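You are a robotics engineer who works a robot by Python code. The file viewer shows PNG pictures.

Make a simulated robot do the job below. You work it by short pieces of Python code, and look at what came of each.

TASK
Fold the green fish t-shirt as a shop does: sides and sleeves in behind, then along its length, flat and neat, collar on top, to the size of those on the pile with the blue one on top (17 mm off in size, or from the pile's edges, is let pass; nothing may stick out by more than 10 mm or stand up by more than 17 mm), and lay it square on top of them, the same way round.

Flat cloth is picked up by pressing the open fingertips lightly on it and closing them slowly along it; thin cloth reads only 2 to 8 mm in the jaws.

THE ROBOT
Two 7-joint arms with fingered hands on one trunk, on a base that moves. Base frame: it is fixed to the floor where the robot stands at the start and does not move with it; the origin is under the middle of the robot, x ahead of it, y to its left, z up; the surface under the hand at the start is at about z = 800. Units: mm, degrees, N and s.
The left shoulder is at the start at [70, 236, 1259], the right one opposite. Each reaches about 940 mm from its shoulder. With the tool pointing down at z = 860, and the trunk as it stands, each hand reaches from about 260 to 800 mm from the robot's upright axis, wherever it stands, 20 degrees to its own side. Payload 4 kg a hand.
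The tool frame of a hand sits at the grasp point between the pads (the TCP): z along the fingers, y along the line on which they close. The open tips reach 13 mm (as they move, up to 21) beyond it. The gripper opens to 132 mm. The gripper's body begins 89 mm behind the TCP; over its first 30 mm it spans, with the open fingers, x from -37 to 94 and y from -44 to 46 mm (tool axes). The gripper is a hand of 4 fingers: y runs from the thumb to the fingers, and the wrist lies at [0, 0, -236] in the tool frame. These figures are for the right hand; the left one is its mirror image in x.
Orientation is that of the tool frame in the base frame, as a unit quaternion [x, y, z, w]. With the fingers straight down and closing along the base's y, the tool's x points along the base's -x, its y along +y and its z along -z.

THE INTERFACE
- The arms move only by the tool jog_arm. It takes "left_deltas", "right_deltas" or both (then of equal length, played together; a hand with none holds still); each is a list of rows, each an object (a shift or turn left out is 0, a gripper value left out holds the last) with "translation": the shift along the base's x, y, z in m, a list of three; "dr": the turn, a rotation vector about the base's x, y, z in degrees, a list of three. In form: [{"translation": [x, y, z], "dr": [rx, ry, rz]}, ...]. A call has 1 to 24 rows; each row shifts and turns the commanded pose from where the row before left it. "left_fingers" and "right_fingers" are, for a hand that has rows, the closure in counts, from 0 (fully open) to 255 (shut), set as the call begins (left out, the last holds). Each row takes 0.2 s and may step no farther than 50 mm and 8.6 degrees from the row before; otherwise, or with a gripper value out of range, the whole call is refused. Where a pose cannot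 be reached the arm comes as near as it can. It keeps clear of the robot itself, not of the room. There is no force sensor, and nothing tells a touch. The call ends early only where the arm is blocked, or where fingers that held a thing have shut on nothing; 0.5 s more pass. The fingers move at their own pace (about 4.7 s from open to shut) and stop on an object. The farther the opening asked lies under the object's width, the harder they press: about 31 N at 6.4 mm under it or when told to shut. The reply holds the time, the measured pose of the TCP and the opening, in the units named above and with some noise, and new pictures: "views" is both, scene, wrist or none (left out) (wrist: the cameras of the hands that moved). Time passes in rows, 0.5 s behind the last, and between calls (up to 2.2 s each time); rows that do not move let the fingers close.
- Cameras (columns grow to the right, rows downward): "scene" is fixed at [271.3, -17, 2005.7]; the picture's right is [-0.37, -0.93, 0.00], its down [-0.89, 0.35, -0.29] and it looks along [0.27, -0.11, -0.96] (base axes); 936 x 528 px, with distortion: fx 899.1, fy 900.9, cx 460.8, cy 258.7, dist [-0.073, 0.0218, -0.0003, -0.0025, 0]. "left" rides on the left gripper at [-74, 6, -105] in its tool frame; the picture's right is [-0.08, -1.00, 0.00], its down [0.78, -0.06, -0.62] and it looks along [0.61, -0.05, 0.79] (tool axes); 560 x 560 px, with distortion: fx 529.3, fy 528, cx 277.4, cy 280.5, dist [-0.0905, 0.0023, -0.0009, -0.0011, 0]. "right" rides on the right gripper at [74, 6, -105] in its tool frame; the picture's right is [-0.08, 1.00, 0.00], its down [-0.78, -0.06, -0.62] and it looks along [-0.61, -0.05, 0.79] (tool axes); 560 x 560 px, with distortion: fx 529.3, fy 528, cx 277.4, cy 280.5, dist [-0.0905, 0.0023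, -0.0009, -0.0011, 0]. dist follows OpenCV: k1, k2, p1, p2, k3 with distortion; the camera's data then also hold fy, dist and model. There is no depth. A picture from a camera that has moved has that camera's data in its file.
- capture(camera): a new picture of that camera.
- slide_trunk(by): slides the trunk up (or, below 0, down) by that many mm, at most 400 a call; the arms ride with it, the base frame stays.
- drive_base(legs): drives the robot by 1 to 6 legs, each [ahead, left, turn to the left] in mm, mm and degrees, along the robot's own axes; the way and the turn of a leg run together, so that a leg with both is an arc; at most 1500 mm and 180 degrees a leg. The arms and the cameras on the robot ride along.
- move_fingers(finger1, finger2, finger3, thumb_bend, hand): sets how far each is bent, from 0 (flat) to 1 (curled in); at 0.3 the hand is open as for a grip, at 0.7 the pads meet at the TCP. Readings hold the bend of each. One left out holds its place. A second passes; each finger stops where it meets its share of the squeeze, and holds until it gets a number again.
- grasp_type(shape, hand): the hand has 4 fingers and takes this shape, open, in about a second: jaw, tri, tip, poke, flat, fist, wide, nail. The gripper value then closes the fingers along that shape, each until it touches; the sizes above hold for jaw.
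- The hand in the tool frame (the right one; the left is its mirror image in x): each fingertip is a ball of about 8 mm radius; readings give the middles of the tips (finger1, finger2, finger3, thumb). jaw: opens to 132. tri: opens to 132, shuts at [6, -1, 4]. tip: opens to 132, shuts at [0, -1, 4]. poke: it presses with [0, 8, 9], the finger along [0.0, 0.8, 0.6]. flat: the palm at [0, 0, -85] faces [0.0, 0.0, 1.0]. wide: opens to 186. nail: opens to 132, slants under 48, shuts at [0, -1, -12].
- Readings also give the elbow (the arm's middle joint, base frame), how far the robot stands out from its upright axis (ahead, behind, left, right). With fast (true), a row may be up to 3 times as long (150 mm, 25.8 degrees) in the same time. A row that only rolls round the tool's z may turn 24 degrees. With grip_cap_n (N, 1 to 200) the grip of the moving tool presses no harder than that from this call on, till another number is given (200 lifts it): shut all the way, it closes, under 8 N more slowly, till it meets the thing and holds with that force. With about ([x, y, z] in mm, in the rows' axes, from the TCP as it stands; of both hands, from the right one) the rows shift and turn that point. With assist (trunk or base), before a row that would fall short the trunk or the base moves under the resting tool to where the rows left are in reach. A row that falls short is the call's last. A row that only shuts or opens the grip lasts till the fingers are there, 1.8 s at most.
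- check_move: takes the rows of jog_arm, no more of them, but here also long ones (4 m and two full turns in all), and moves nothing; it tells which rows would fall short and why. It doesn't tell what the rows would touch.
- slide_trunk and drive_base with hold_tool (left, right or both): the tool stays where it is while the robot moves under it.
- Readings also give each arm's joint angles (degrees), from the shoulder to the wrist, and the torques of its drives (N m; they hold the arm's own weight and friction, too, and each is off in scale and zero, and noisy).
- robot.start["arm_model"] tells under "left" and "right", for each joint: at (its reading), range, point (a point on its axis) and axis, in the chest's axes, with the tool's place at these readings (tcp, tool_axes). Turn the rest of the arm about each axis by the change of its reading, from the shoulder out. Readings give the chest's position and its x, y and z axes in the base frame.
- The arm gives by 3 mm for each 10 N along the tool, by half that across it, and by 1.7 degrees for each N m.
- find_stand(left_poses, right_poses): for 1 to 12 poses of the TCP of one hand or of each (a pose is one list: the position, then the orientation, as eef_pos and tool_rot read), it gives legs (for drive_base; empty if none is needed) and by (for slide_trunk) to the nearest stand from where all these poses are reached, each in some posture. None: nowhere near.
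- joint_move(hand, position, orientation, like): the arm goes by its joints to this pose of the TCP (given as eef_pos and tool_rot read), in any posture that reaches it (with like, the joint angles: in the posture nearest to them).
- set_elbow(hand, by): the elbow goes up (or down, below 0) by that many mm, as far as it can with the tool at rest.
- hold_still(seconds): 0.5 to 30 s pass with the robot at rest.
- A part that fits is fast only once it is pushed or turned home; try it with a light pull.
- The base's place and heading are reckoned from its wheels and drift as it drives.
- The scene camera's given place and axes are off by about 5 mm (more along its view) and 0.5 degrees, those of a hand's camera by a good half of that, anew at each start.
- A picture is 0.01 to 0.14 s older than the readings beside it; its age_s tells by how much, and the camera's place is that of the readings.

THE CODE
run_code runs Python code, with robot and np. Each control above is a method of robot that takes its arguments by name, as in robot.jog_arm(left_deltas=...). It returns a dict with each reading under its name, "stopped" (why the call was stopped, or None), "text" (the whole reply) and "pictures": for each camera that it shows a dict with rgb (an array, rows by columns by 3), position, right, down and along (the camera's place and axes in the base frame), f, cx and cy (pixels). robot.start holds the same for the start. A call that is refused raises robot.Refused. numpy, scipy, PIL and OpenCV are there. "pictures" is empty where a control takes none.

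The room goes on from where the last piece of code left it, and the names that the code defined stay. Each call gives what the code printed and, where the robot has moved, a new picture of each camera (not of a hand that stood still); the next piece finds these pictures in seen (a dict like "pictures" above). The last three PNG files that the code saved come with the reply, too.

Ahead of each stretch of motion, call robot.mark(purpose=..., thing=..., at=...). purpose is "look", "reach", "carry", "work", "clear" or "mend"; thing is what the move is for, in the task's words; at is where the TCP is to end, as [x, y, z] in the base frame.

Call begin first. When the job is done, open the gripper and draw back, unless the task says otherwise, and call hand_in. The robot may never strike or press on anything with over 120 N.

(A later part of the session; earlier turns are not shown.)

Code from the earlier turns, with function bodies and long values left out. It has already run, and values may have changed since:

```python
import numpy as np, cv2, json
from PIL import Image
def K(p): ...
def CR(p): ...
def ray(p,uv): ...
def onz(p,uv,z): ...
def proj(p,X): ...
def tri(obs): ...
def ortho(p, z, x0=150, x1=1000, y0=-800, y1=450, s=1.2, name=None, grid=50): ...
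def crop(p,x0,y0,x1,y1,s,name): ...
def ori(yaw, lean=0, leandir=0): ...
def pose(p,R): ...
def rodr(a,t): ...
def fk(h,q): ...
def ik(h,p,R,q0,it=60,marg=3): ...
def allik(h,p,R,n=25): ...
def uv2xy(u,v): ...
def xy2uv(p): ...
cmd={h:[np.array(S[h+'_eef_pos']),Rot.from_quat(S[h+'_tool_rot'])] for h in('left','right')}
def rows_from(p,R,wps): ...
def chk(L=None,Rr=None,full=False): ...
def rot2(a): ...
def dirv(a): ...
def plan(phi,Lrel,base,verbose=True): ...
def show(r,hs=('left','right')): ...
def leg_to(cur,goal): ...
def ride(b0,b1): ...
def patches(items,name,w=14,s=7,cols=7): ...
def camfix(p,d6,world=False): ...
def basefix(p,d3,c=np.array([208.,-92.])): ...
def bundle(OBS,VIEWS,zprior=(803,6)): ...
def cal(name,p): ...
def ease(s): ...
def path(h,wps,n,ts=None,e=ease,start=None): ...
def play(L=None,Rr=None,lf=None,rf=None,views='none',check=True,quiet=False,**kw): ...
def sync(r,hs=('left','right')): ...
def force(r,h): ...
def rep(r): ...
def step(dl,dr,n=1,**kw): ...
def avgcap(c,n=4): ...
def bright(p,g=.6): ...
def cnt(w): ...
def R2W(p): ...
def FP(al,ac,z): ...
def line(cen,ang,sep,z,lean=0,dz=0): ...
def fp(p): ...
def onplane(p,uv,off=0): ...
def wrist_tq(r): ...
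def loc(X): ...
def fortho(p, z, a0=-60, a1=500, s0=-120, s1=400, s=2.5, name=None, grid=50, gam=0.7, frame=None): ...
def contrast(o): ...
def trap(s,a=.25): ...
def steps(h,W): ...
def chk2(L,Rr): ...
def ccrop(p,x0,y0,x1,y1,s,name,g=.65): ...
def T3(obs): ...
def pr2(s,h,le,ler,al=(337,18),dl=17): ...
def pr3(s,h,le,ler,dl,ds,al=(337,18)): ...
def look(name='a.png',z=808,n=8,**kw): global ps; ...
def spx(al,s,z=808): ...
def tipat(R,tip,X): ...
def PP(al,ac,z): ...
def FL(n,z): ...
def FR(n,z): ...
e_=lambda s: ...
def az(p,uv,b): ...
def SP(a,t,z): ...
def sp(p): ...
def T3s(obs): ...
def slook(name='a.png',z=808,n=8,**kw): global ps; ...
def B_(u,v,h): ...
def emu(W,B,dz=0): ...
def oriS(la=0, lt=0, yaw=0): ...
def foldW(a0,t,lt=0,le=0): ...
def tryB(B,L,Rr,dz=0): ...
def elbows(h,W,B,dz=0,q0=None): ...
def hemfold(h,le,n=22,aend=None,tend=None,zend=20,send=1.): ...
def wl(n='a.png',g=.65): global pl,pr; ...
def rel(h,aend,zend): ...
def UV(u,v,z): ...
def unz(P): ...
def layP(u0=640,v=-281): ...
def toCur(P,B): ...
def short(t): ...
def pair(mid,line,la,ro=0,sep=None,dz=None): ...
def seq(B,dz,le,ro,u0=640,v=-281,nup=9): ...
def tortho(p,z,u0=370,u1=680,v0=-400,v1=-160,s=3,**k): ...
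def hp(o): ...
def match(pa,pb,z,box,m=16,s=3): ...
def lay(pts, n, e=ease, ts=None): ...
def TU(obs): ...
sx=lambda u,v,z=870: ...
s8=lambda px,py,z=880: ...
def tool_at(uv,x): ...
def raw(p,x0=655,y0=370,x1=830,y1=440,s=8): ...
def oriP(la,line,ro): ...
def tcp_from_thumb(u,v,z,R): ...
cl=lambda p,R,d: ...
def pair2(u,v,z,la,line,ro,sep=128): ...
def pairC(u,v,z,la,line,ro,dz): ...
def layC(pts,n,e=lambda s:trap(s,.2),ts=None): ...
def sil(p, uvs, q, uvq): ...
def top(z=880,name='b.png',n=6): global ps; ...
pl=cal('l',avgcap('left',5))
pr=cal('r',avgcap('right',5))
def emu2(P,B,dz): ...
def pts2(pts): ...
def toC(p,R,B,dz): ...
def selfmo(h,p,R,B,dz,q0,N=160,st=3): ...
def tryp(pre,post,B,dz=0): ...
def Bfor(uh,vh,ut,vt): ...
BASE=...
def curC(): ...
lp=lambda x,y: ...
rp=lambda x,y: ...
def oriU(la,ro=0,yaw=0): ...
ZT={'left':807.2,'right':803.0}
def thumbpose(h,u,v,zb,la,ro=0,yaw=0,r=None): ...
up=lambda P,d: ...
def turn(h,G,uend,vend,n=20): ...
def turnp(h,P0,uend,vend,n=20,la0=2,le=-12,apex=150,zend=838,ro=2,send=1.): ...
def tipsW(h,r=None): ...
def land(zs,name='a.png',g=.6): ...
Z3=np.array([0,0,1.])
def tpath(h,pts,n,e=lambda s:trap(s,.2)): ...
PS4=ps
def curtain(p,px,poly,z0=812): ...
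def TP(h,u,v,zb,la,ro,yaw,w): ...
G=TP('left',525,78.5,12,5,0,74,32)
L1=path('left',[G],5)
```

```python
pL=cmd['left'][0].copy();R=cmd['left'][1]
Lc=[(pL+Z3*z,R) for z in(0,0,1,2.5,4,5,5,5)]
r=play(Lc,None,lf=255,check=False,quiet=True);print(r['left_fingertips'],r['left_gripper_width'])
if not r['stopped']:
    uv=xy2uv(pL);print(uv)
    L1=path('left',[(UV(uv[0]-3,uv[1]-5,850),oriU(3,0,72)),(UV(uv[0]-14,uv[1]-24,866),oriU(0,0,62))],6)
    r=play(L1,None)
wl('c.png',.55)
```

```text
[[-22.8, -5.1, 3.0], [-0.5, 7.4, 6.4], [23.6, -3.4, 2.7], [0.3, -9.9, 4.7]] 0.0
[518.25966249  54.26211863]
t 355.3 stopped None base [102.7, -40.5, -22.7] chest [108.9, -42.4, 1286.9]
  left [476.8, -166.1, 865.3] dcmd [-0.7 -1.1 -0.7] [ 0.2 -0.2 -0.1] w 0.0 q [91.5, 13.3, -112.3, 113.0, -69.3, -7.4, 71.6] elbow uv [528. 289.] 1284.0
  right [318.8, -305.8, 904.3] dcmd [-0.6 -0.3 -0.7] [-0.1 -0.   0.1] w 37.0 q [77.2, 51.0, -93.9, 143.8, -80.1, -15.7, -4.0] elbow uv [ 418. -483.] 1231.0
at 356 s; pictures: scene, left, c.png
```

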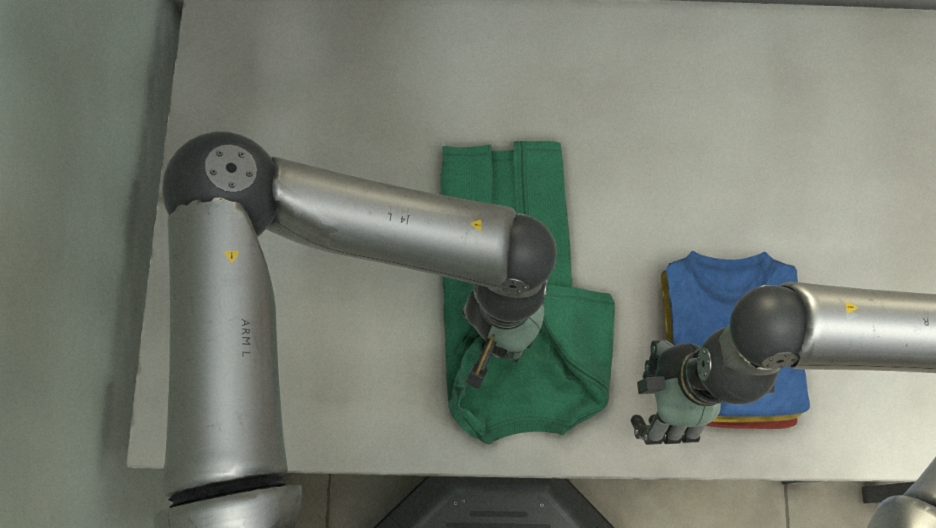

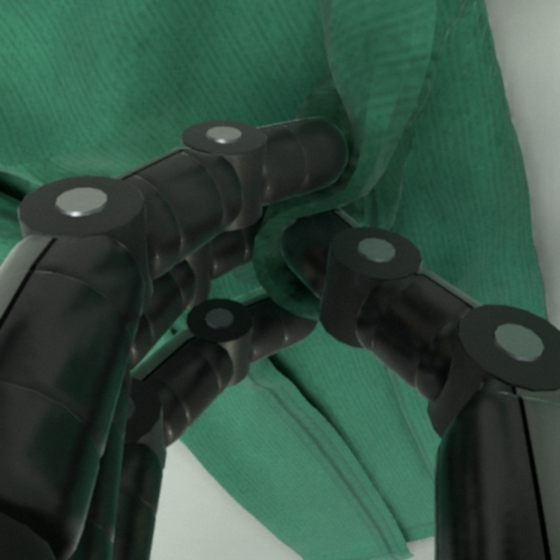

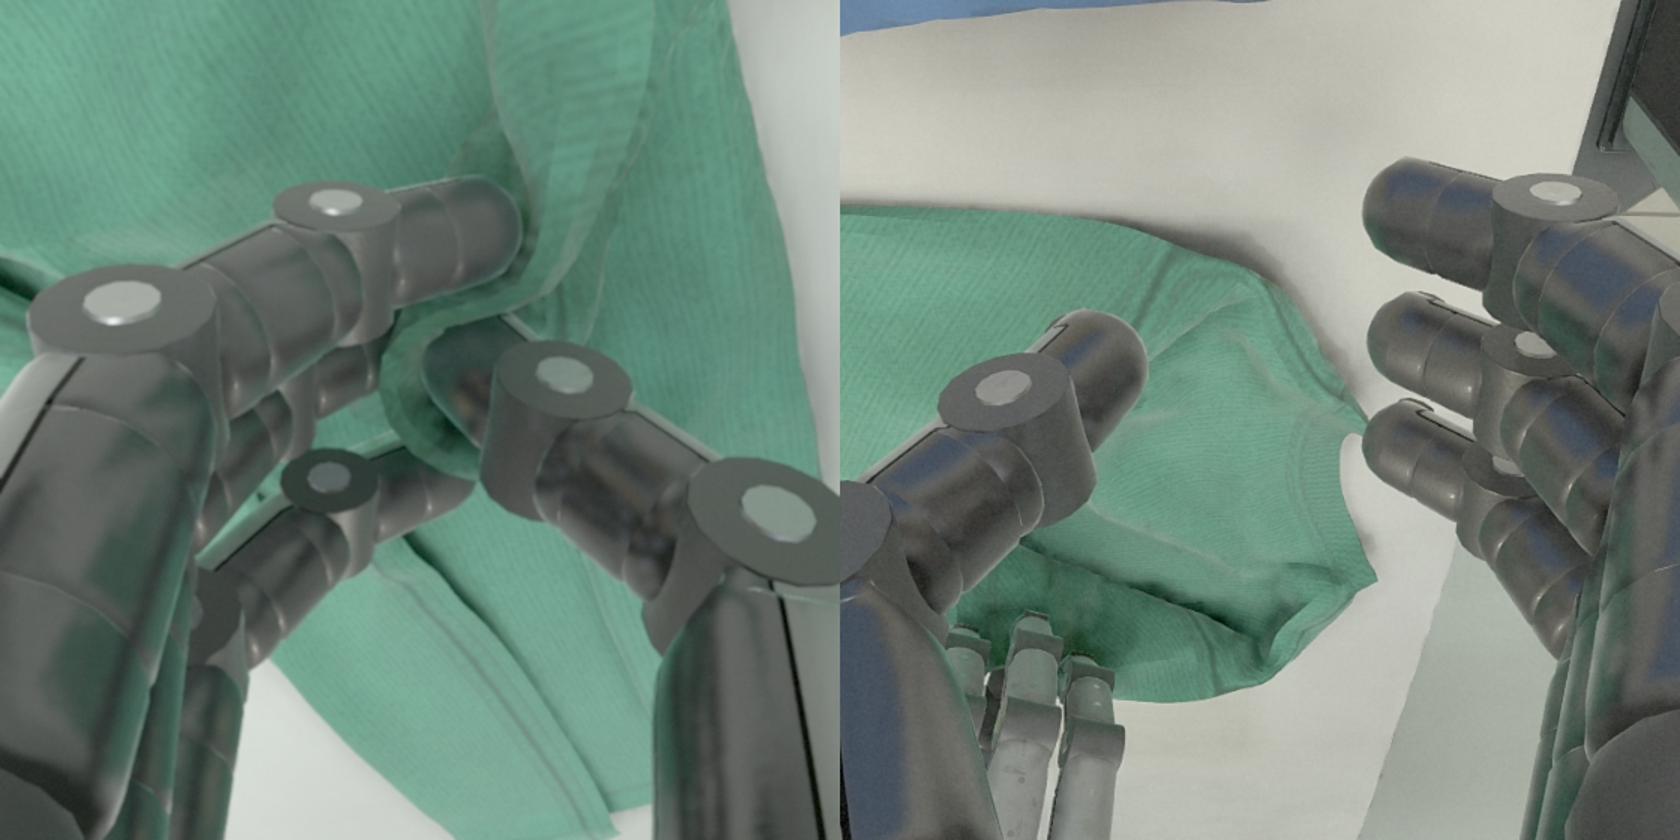

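```python
L1=path('left',[(UV(488,6,862),oriU(-5,0,50)),(UV(476,-11,842),oriU(-10,0,40))],9)
print(steps('left',L1),short(chk2(L1,None)))
robot.mark(purpose='mend',thing='green fish t-shirt',at=L1[-1][0].tolist())
r=play(L1,None)
wl('c.png',.55)
ps=cal('s',avgcap('scene',6))
Image.fromarray(contrast(tortho(ps,815,u0=330,u1=650,v0=-170,v1=170,s=3.2))).save('b.png')
```

```text
(9, np.float64(4.0)) every row is in reach
t 357.8 stopped None base [102.7, -40.5, -22.7] chest [108.4, -43.0, 1287.3]
  left [435.6, -193.4, 841.7] dcmd [ 0.  -1.1 -0.3] [-0.   0.1  0.1] w 0.0 q [93.1, -4.8, -119.3, 110.6, -69.9, -12.0, 65.9] elbow uv [528. 182.] 1291.1
  right [318.6, -305.9, 904.3] dcmd [-0.8 -0.4 -0.7] [ 0.  -0.   0.1] w 37.0 q [77.1, 50.9, -94.0, 143.7, -80.1, -15.8, -4.0] elbow uv [ 418. -483.] 1231.0
at 358 s; pictures: scene, left, c.png, b.png
```

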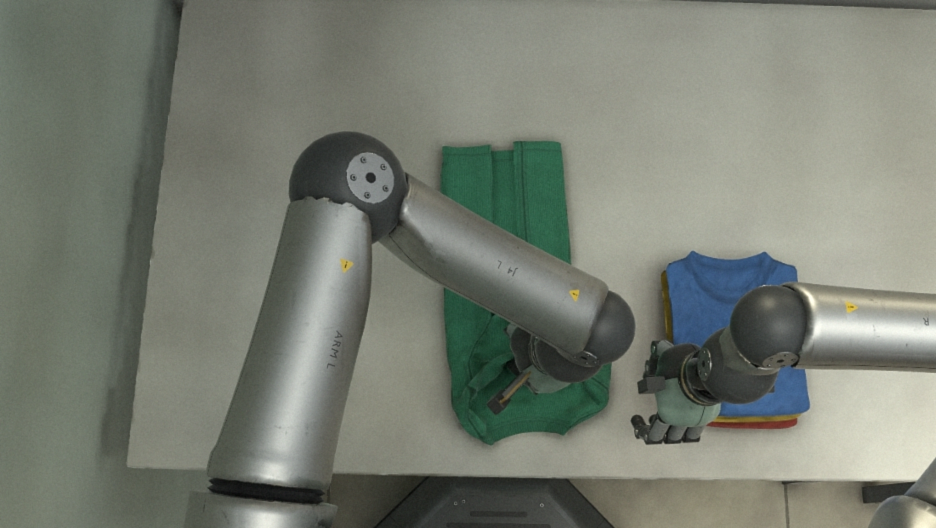

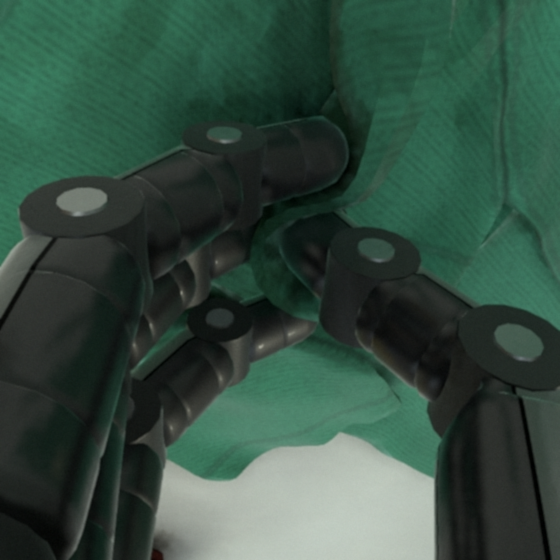

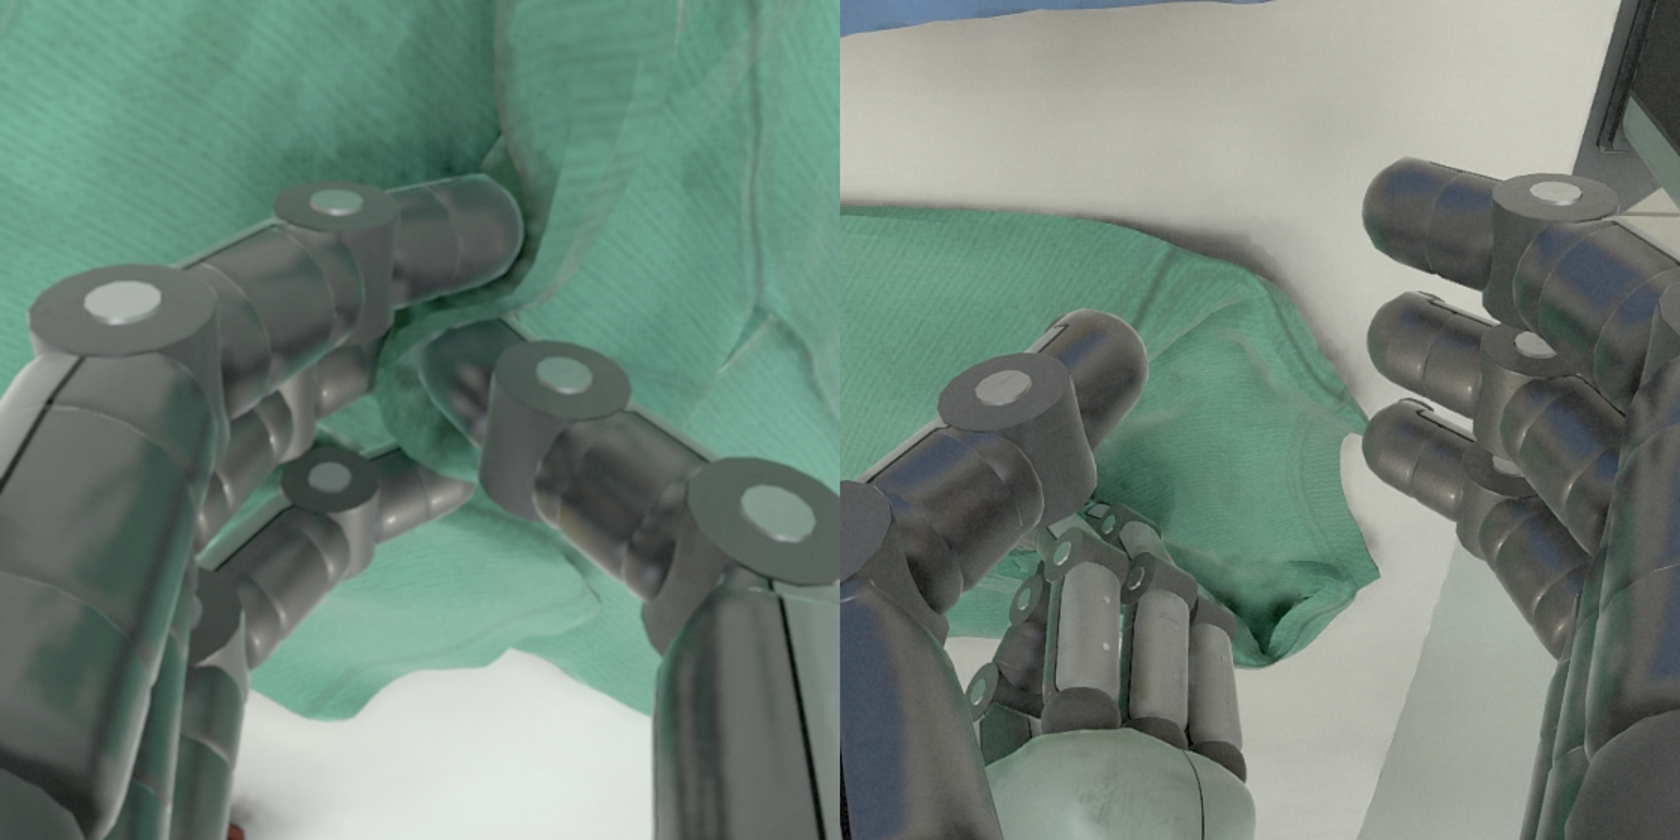

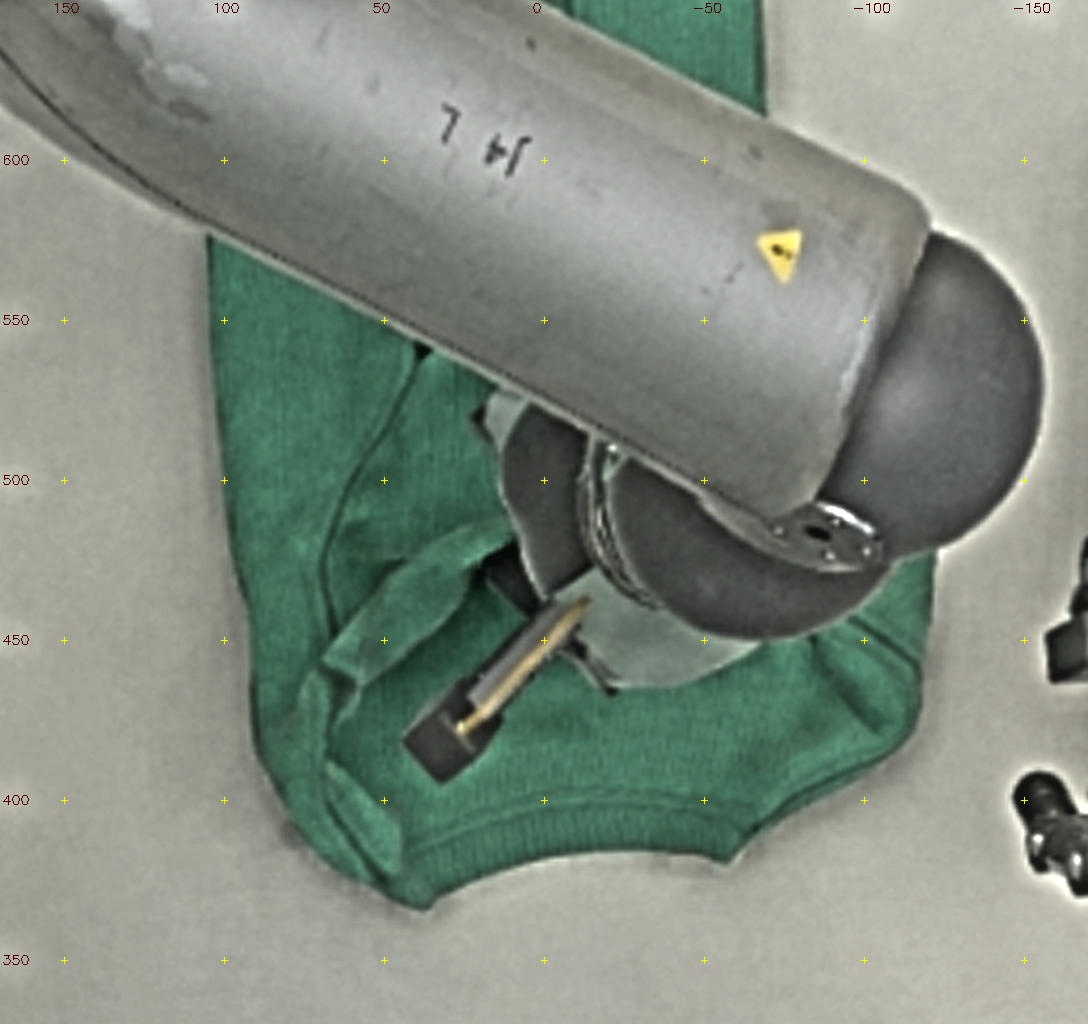

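```python
L1=path('left',[(UV(453,-11,841),oriU(-14,0,36))],6)
print(steps('left',L1),short(chk2(L1,None)))
r=play(L1,None)
wl('c.png',.55)
ps=cal('s',avgcap('scene',6))
Image.fromarray(contrast(tortho(ps,815,u0=330,u1=650,v0=-170,v1=170,s=3.2))).save('b.png')
```

```text
(6, np.float64(1.4)) every row is in reach
t 359.2 stopped None base [102.7, -40.5, -22.7] chest [108.3, -43.0, 1287.3]
  left [414.0, -184.5, 840.6] dcmd [-0.3 -1.  -0.4] [ 0.1  0.1 -0.1] w 0.0 q [92.7, -10.0, -120.2, 113.6, -73.5, -15.2, 70.7] elbow uv [521. 151.] 1288.1
  right [318.7, -306.0, 904.3] dcmd [-0.7 -0.5 -0.7] [ 0.  -0.   0.1] w 37.0 q [77.1, 50.9, -94.0, 143.6, -80.1, -15.8, -4.0] elbow uv [ 418. -483.] 1231.0
at 359 s; pictures: scene, left, c.png, b.png
```

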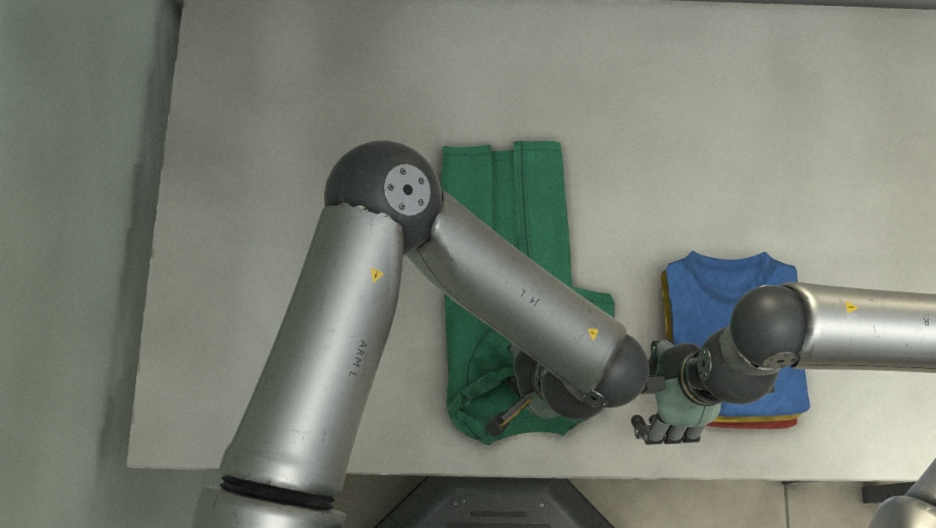

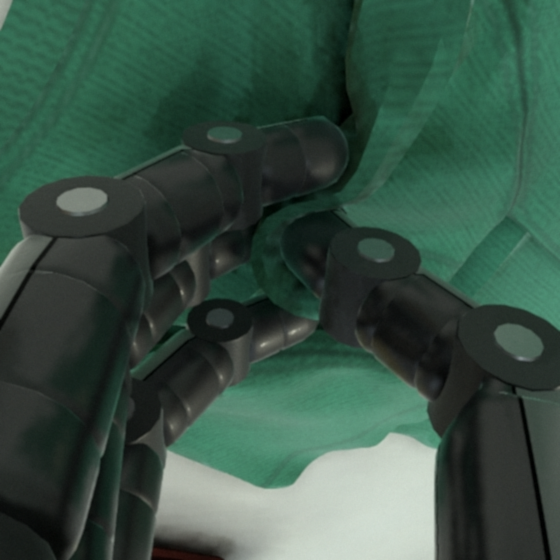

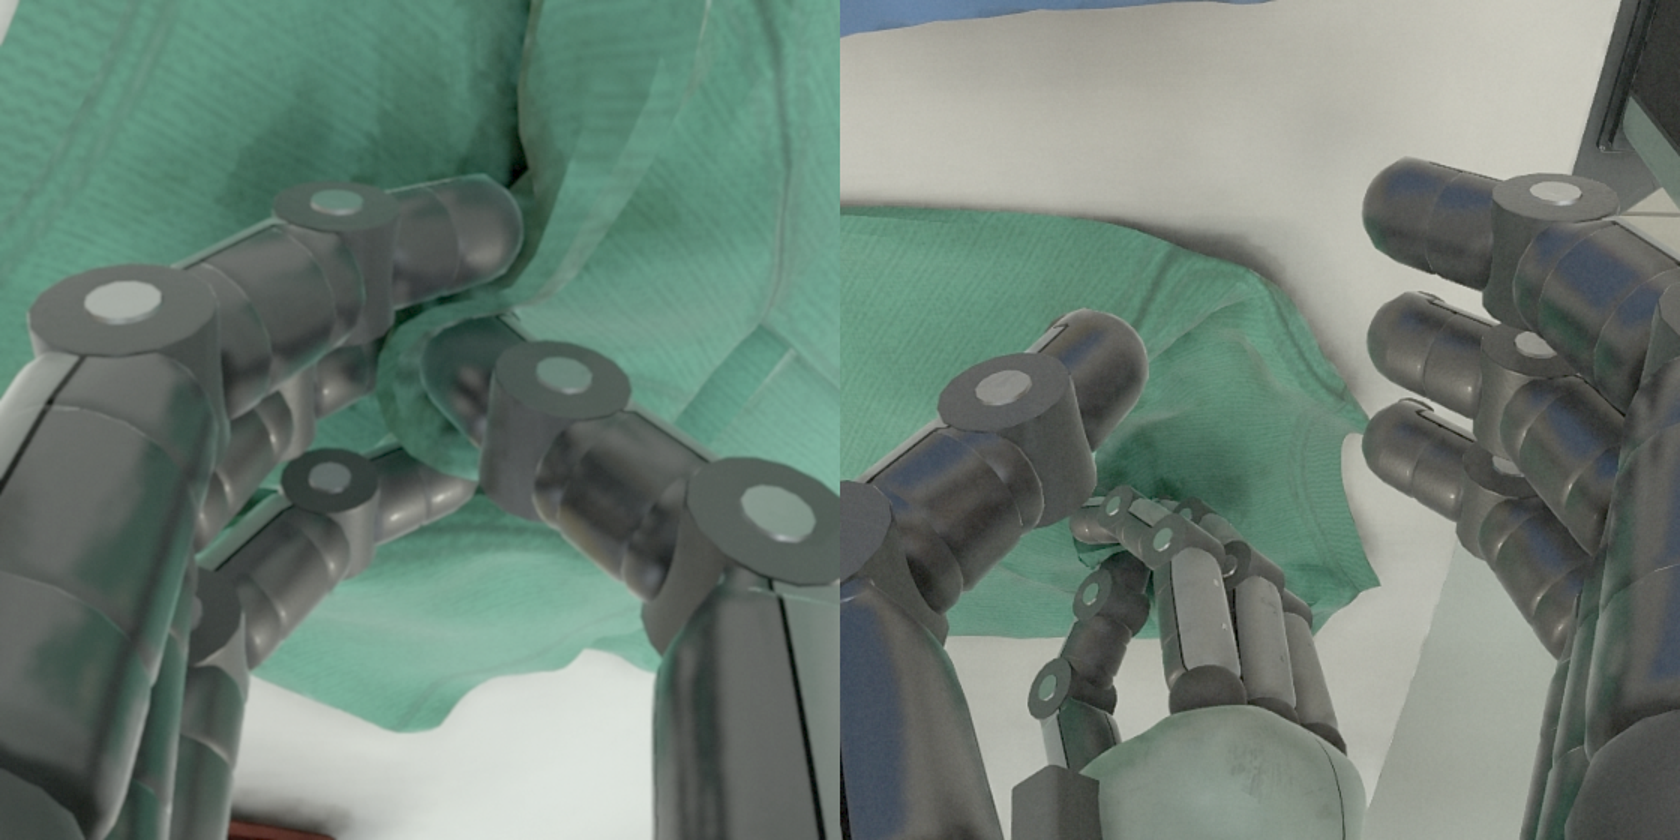

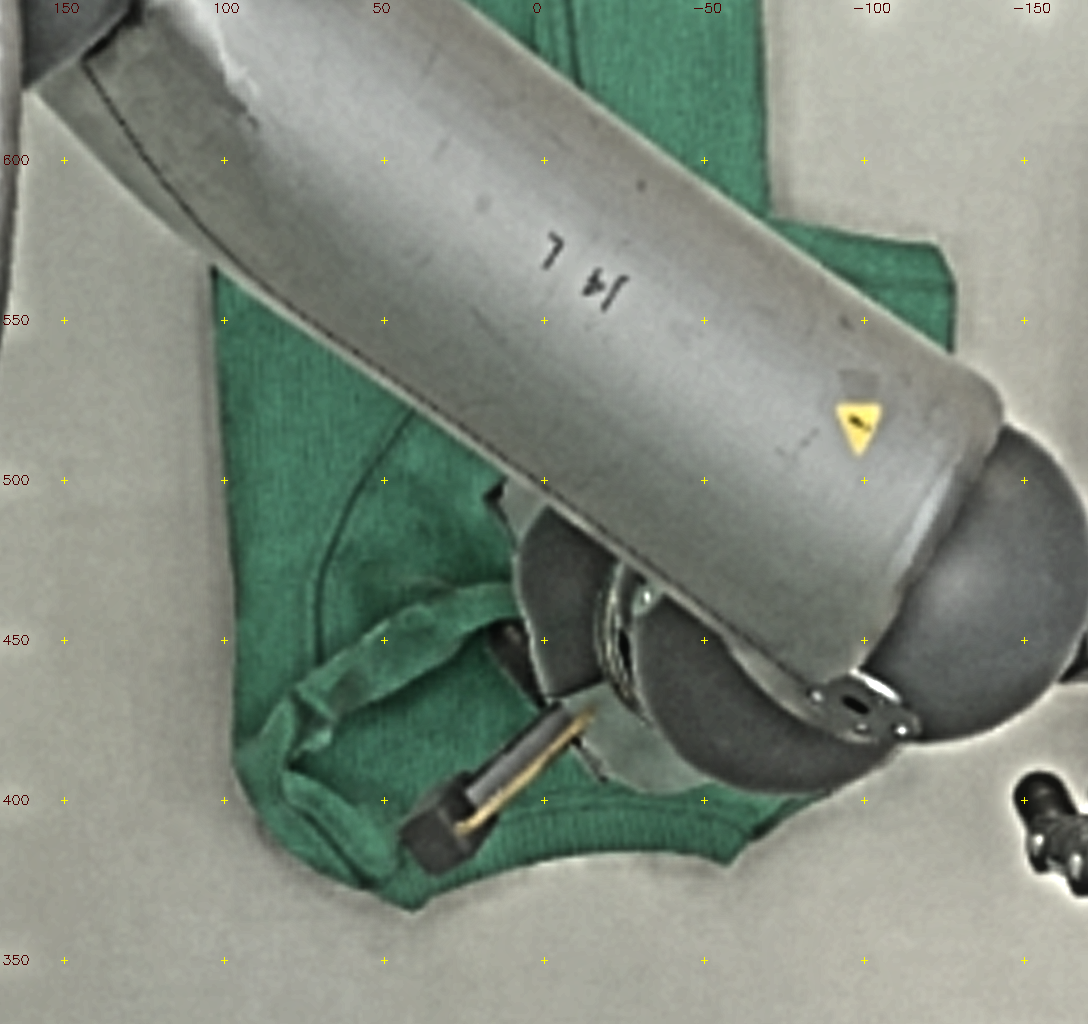

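```python
d=np.array([np.cos(np.radians(-144)),np.sin(np.radians(-144))]);c=np.array([453,-11.])
P=lambda k,z:UV(*(c+d*k),z)
L1=path('left',[(P(2,841),oriU(-14,0,36)),(P(10,844),oriU(-13,0,36)),(P(22,854),oriU(-10,0,35)),(P(28,876),oriU(-6,0,32)),(UV(425,30,905),oriU(0,5,20)),(UV(420,110,890),oriU(0,8,5))],17,ts=[0,.12,.27,.42,.56,.78,1],e=lambda s:s)
print(steps('left',L1),short(chk2(L1,None)),[e[0] for e in elbows('left',L1[1::5],BASE,30)])
robot.mark(purpose='mend',thing='green fish t-shirt',at=L1[-1][0].tolist())
r=play(L1,None,lf=cnt(28))
wl('c.png',.55)
ps=cal('s',avgcap('scene',6))
Image.fromarray(contrast(tortho(ps,815,u0=330,u1=650,v0=-170,v1=170,s=3.2))).save('b.png')
```

```text
(25, np.float64(4.3)) every row is in reach [[517.0, 147.0], [518.0, 152.0], [527.0, 245.0], [487.0, 408.0]]
t 363.9 stopped None base [102.7, -40.5, -22.7] chest [108.7, -42.3, 1287.5]
  left [429.5, -59.9, 889.5] dcmd [-0.6 -0.8 -0.5] [ 0.3  0.1 -0. ] w 29.1 q [97.7, 32.2, -120.8, 139.6, -59.3, -17.9, 16.8] elbow uv [492. 400.] 1312.9
  right [318.9, -305.8, 904.3] dcmd [-0.5 -0.3 -0.7] [-0.1 -0.   0.1] w 37.0 q [77.1, 51.0, -94.0, 143.6, -80.1, -15.8, -4.2] elbow uv [ 417. -483.] 1230.8
at 364 s; pictures: scene, left, c.png, b.png
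```

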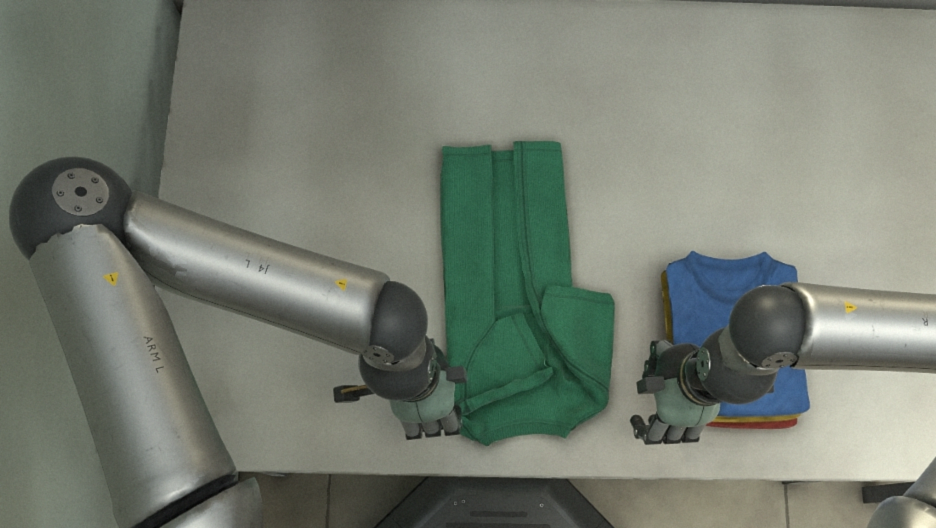

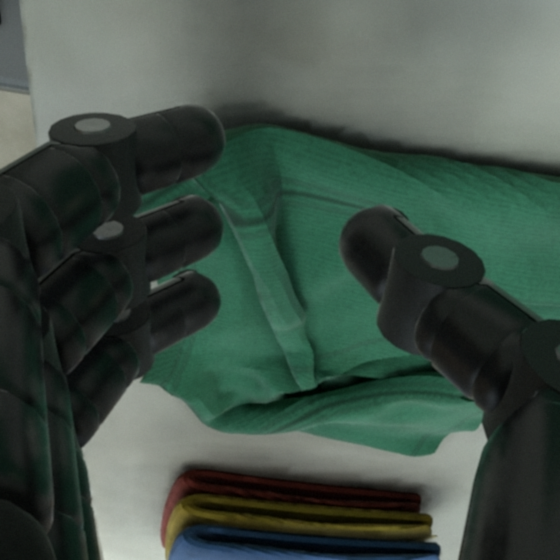

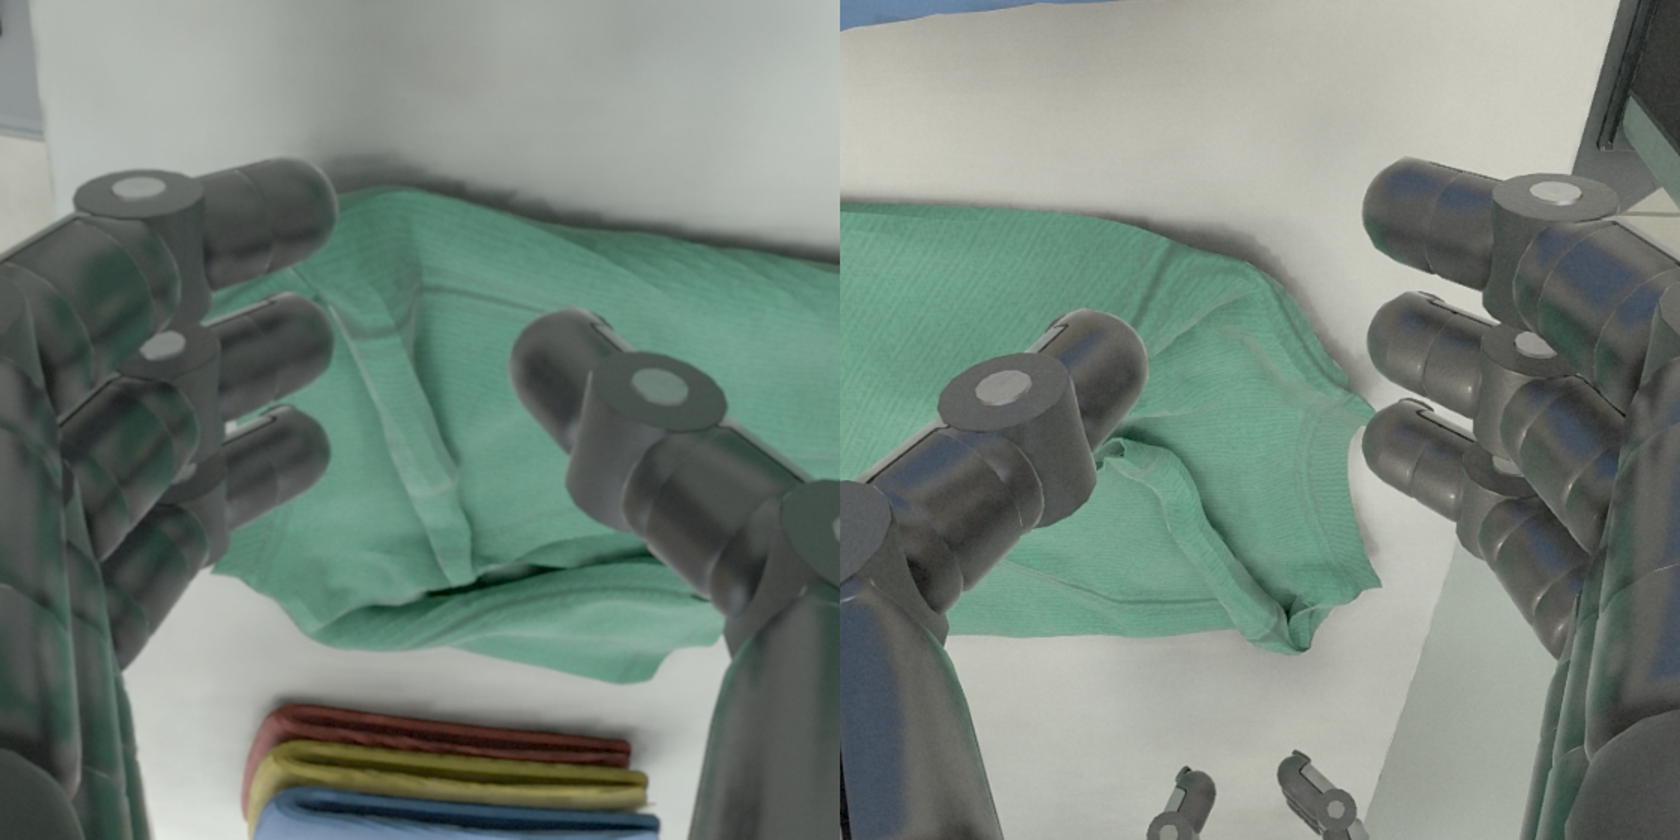

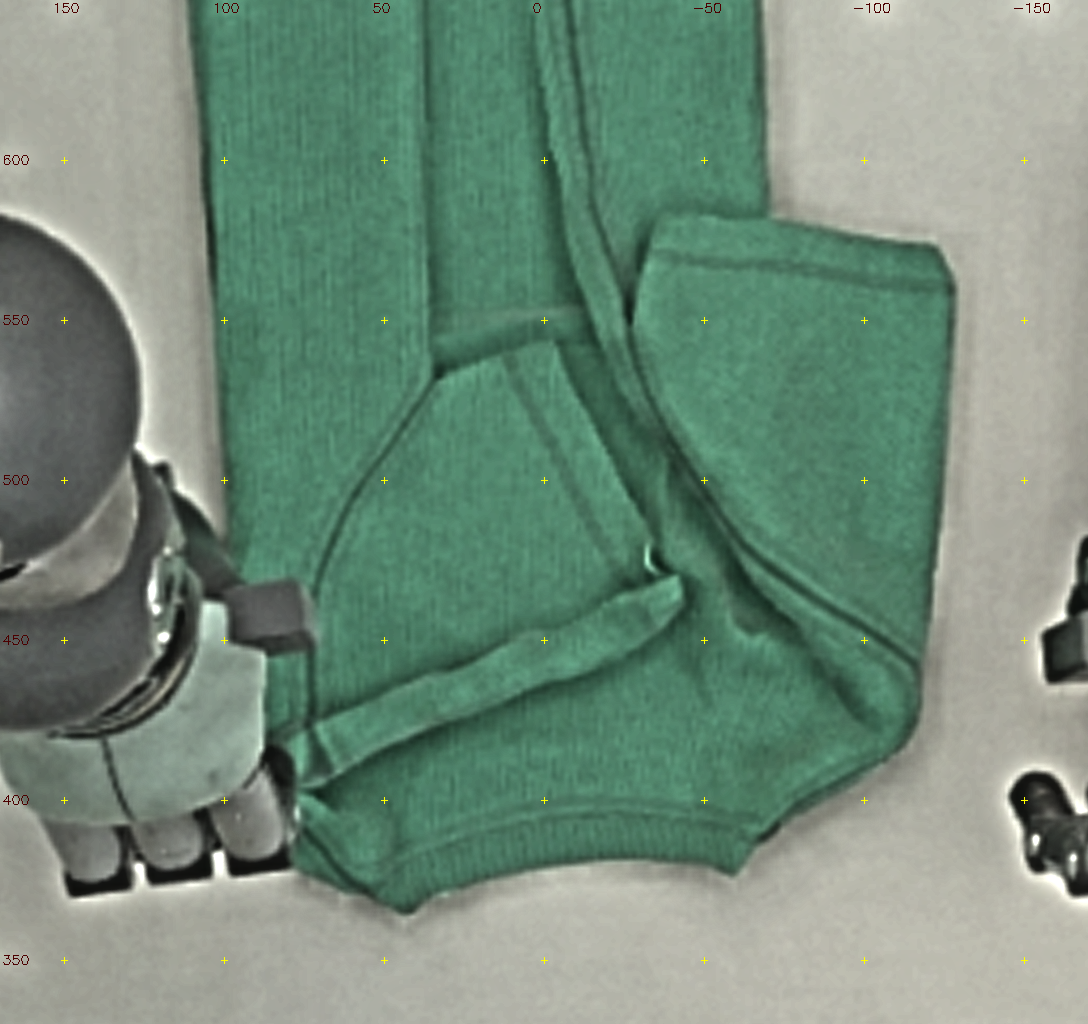

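```python
PS5=ps;PL5=pl;PR5=pr
print('shoulder pt',TU([(pl,lp(385,338)),(ps,sx(414,71,815))]),'cuff end',TU([(pl,lp(462,585)),(ps,sx(466,-43,815))]),'tipR',TU([(pl,lp(211,573)),(ps,sx(376.5,-60,815))]))
A={'left':TP('left',394,50,.5,22,4,5,29),'right':TP('right',405,-79,.5,22,-4,5,30)}
Bq={'left':TP('left',374,64,.5,22,4,3,29),'right':TP('right',373,-66,.5,22,-4,3,30)}
L1=path('left',[up(A['left'],45),A['left']],12,ts=[0,.6,1]);R1=path('right',[up(A['right'],50),A['right']],12,ts=[0,.6,1])
print(steps('left',L1),steps('right',R1),short(chk2(L1+[Bq['left'],up(Bq['left'],50)],R1+[Bq['right'],up(Bq['right'],50)])))
```

```text
shoulder pt ([414.8, 71.0], np.float64(836.8), [3.6, 3.6]) cuff end ([463.4, -41.5], np.float64(829.4), [0.1, 0.1]) tipR ([375.4, -58.7], np.float64(825.3), [0.1, 0.1])
(18, np.float64(5.1)) (19, np.float64(5.0)) every row is in reach
at 364 s; pictures: scene
```

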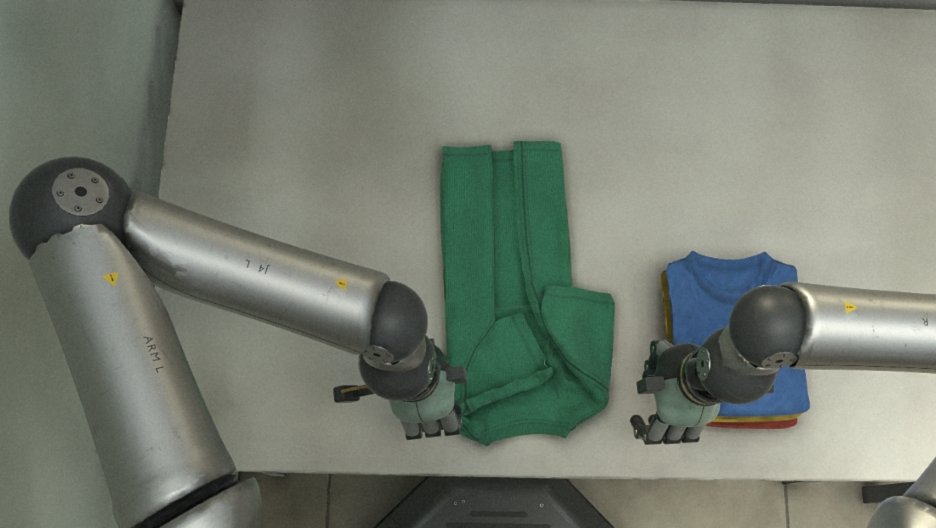

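```python
A={'left':TP('left',393,50,.8,10,4,5,29),'right':TP('right',405,-80,.8,10,-4,5,30)}
Bq={'left':TP('left',373,64,.8,10,4,3,29),'right':TP('right',373,-67,.8,10,-4,3,30)}
L1=path('left',[up(A['left'],45),A['left']],12,ts=[0,.55,1]);R1=path('right',[up(A['right'],55),A['right']],12,ts=[0,.55,1])
t=short(chk2(L1+[Bq['left'],up(Bq['left'],50)],R1+[Bq['right'],up(Bq['right'],50)]));print(steps('left',L1),steps('right',R1),t)
if t.startswith('every'):
    robot.mark(purpose='mend',thing='green fish t-shirt',at=((A['left'][0]+A['right'][0])/2).tolist())
    r=play(L1,R1,rf=cnt(30));rep(r)
    for h in cmd: print(h,[(xy2uv(T).round(1).tolist(),round(T[2]-8-ZT[h],1)) for T in tipsW(h)])
    wl('c.png',.55)
```

```text
(19, np.float64(2.6)) (21, np.float64(2.6)) every row is in reach
t 366.8 stopped None base [102.7, -40.5, -22.7] chest [109.1, -41.6, 1285.3]
  left [360.1, -96.9, 823.6] dcmd [-0.2  0.3 -0.5] [-0.2  0.1 -0.2] w 29.0 q [87.3, 15.8, -121.7, 127.0, -57.2, -13.3, 21.6] elbow uv [525. 306.] 1253.2
  right [320.3, -221.4, 820.3] dcmd [-0.7  0.9  0.3] [ 0.  -0.1 -0.1] w 29.8 q [79.5, 26.3, -113.5, 126.9, -67.4, -14.6, 0.9] elbow uv [ 498. -362.] 1214.0
 l cmd 824.1 dz -0.5 tipz 4.5 w 29.0 tq [16.82  0.9   6.57  3.15  0.24] | r cmd 820.0 dz 0.3 tipz 4.8 w 29.8 tq [12.32  2.3   6.84  0.77  0.46] |
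left [([344.2, 68.2], np.float64(5.7)), ([346.9, 45.1], np.float64(7.3)), ([349.5, 23.4], np.float64(8.8)), ([392.2, 51.1], np.float64(1.8))]
right [([359.6, -106.8], np.float64(5.8)), ([357.5, -84.2], np.float64(8.3)), ([355.9, -61.4], np.float64(10.5)), ([403.7, -78.8], np.float64(1.2))]
at 367 s; pictures: scene, right, left, c.png
```

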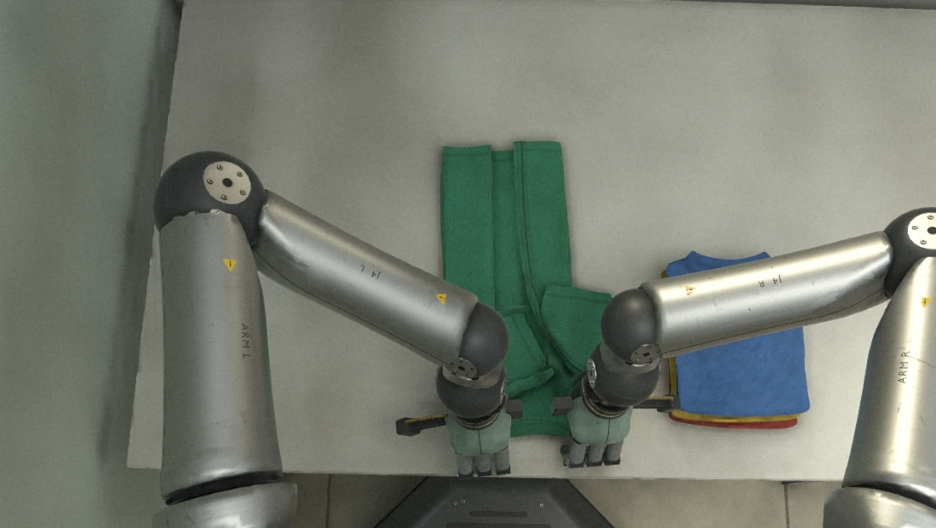

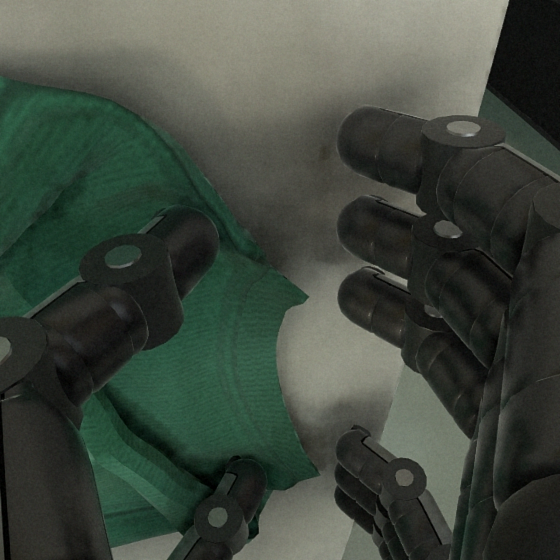

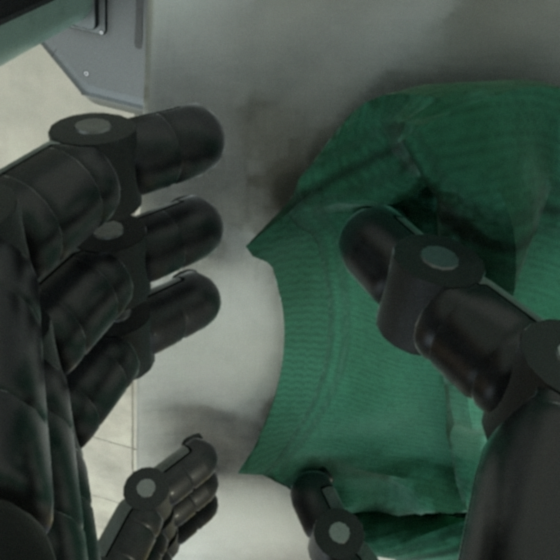

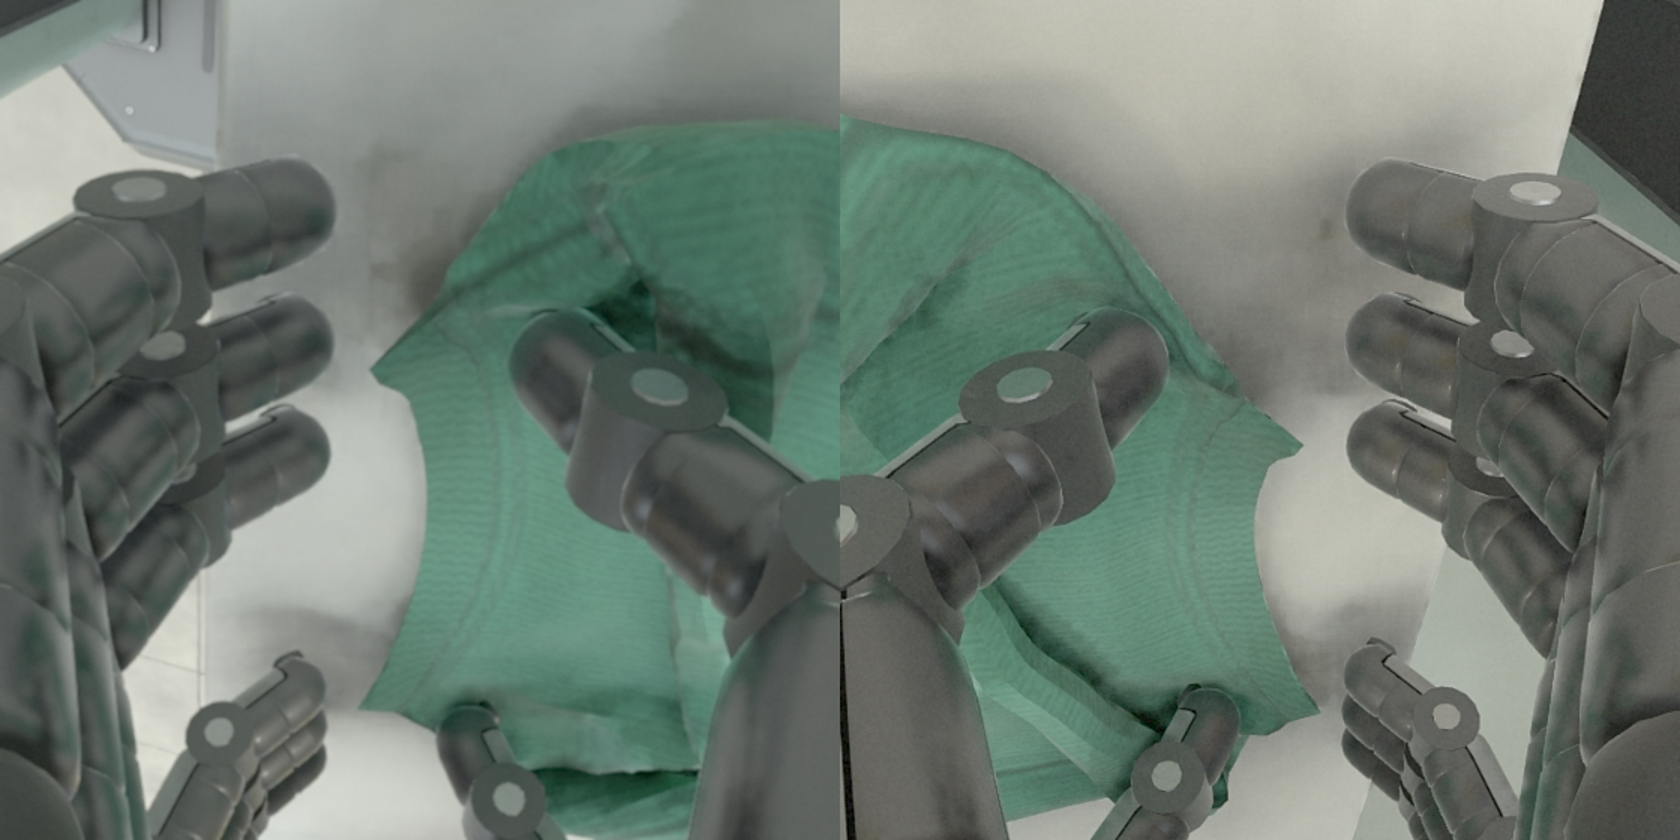

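```python
L1=path('left',[(Bq['left'][0]-Z3*.5,Bq['left'][1])],9);R1=path('right',[(Bq['right'][0]-Z3*.5,Bq['right'][1])],9)
r=play(L1,R1);rep(r)
wl('c.png',.55)
ps=cal('s',avgcap('scene',6))
Image.fromarray(np.hstack([contrast(tortho(p_,812,u0=320,u1=830,v0=-150,v1=150,s=2.3)) for p_ in(PS5,ps)])).save('b.png')
```

```text
t 369.2 stopped None base [102.7, -40.5, -22.7] chest [109.0, -41.9, 1287.6]
  left [348.0, -76.2, 822.7] dcmd [ 0.6 -0.4 -0.9] [-0.2  0.  -0. ] w 28.5 q [86.9, 16.4, -123.8, 130.2, -56.5, -16.3, 21.3] elbow uv [523. 311.] 1252.1
  right [296.5, -196.2, 820.2] dcmd [-0.1  1.   0.7] [ 0.1  0.1 -0.2] w 30.4 q [77.1, 23.0, -113.7, 129.6, -68.1, -18.3, 8.7] elbow uv [ 501. -342.] 1202.1
 l cmd 823.6 dz -0.9 tipz 4.7 w 28.5 tq [15.99  0.53  6.24  3.86  0.2 ] | r cmd 819.5 dz 0.7 tipz 4.7 w 30.4 tq [11.14  1.63  6.68  1.37  0.39] |
at 369 s; pictures: scene, right, left, c.png, b.png
```

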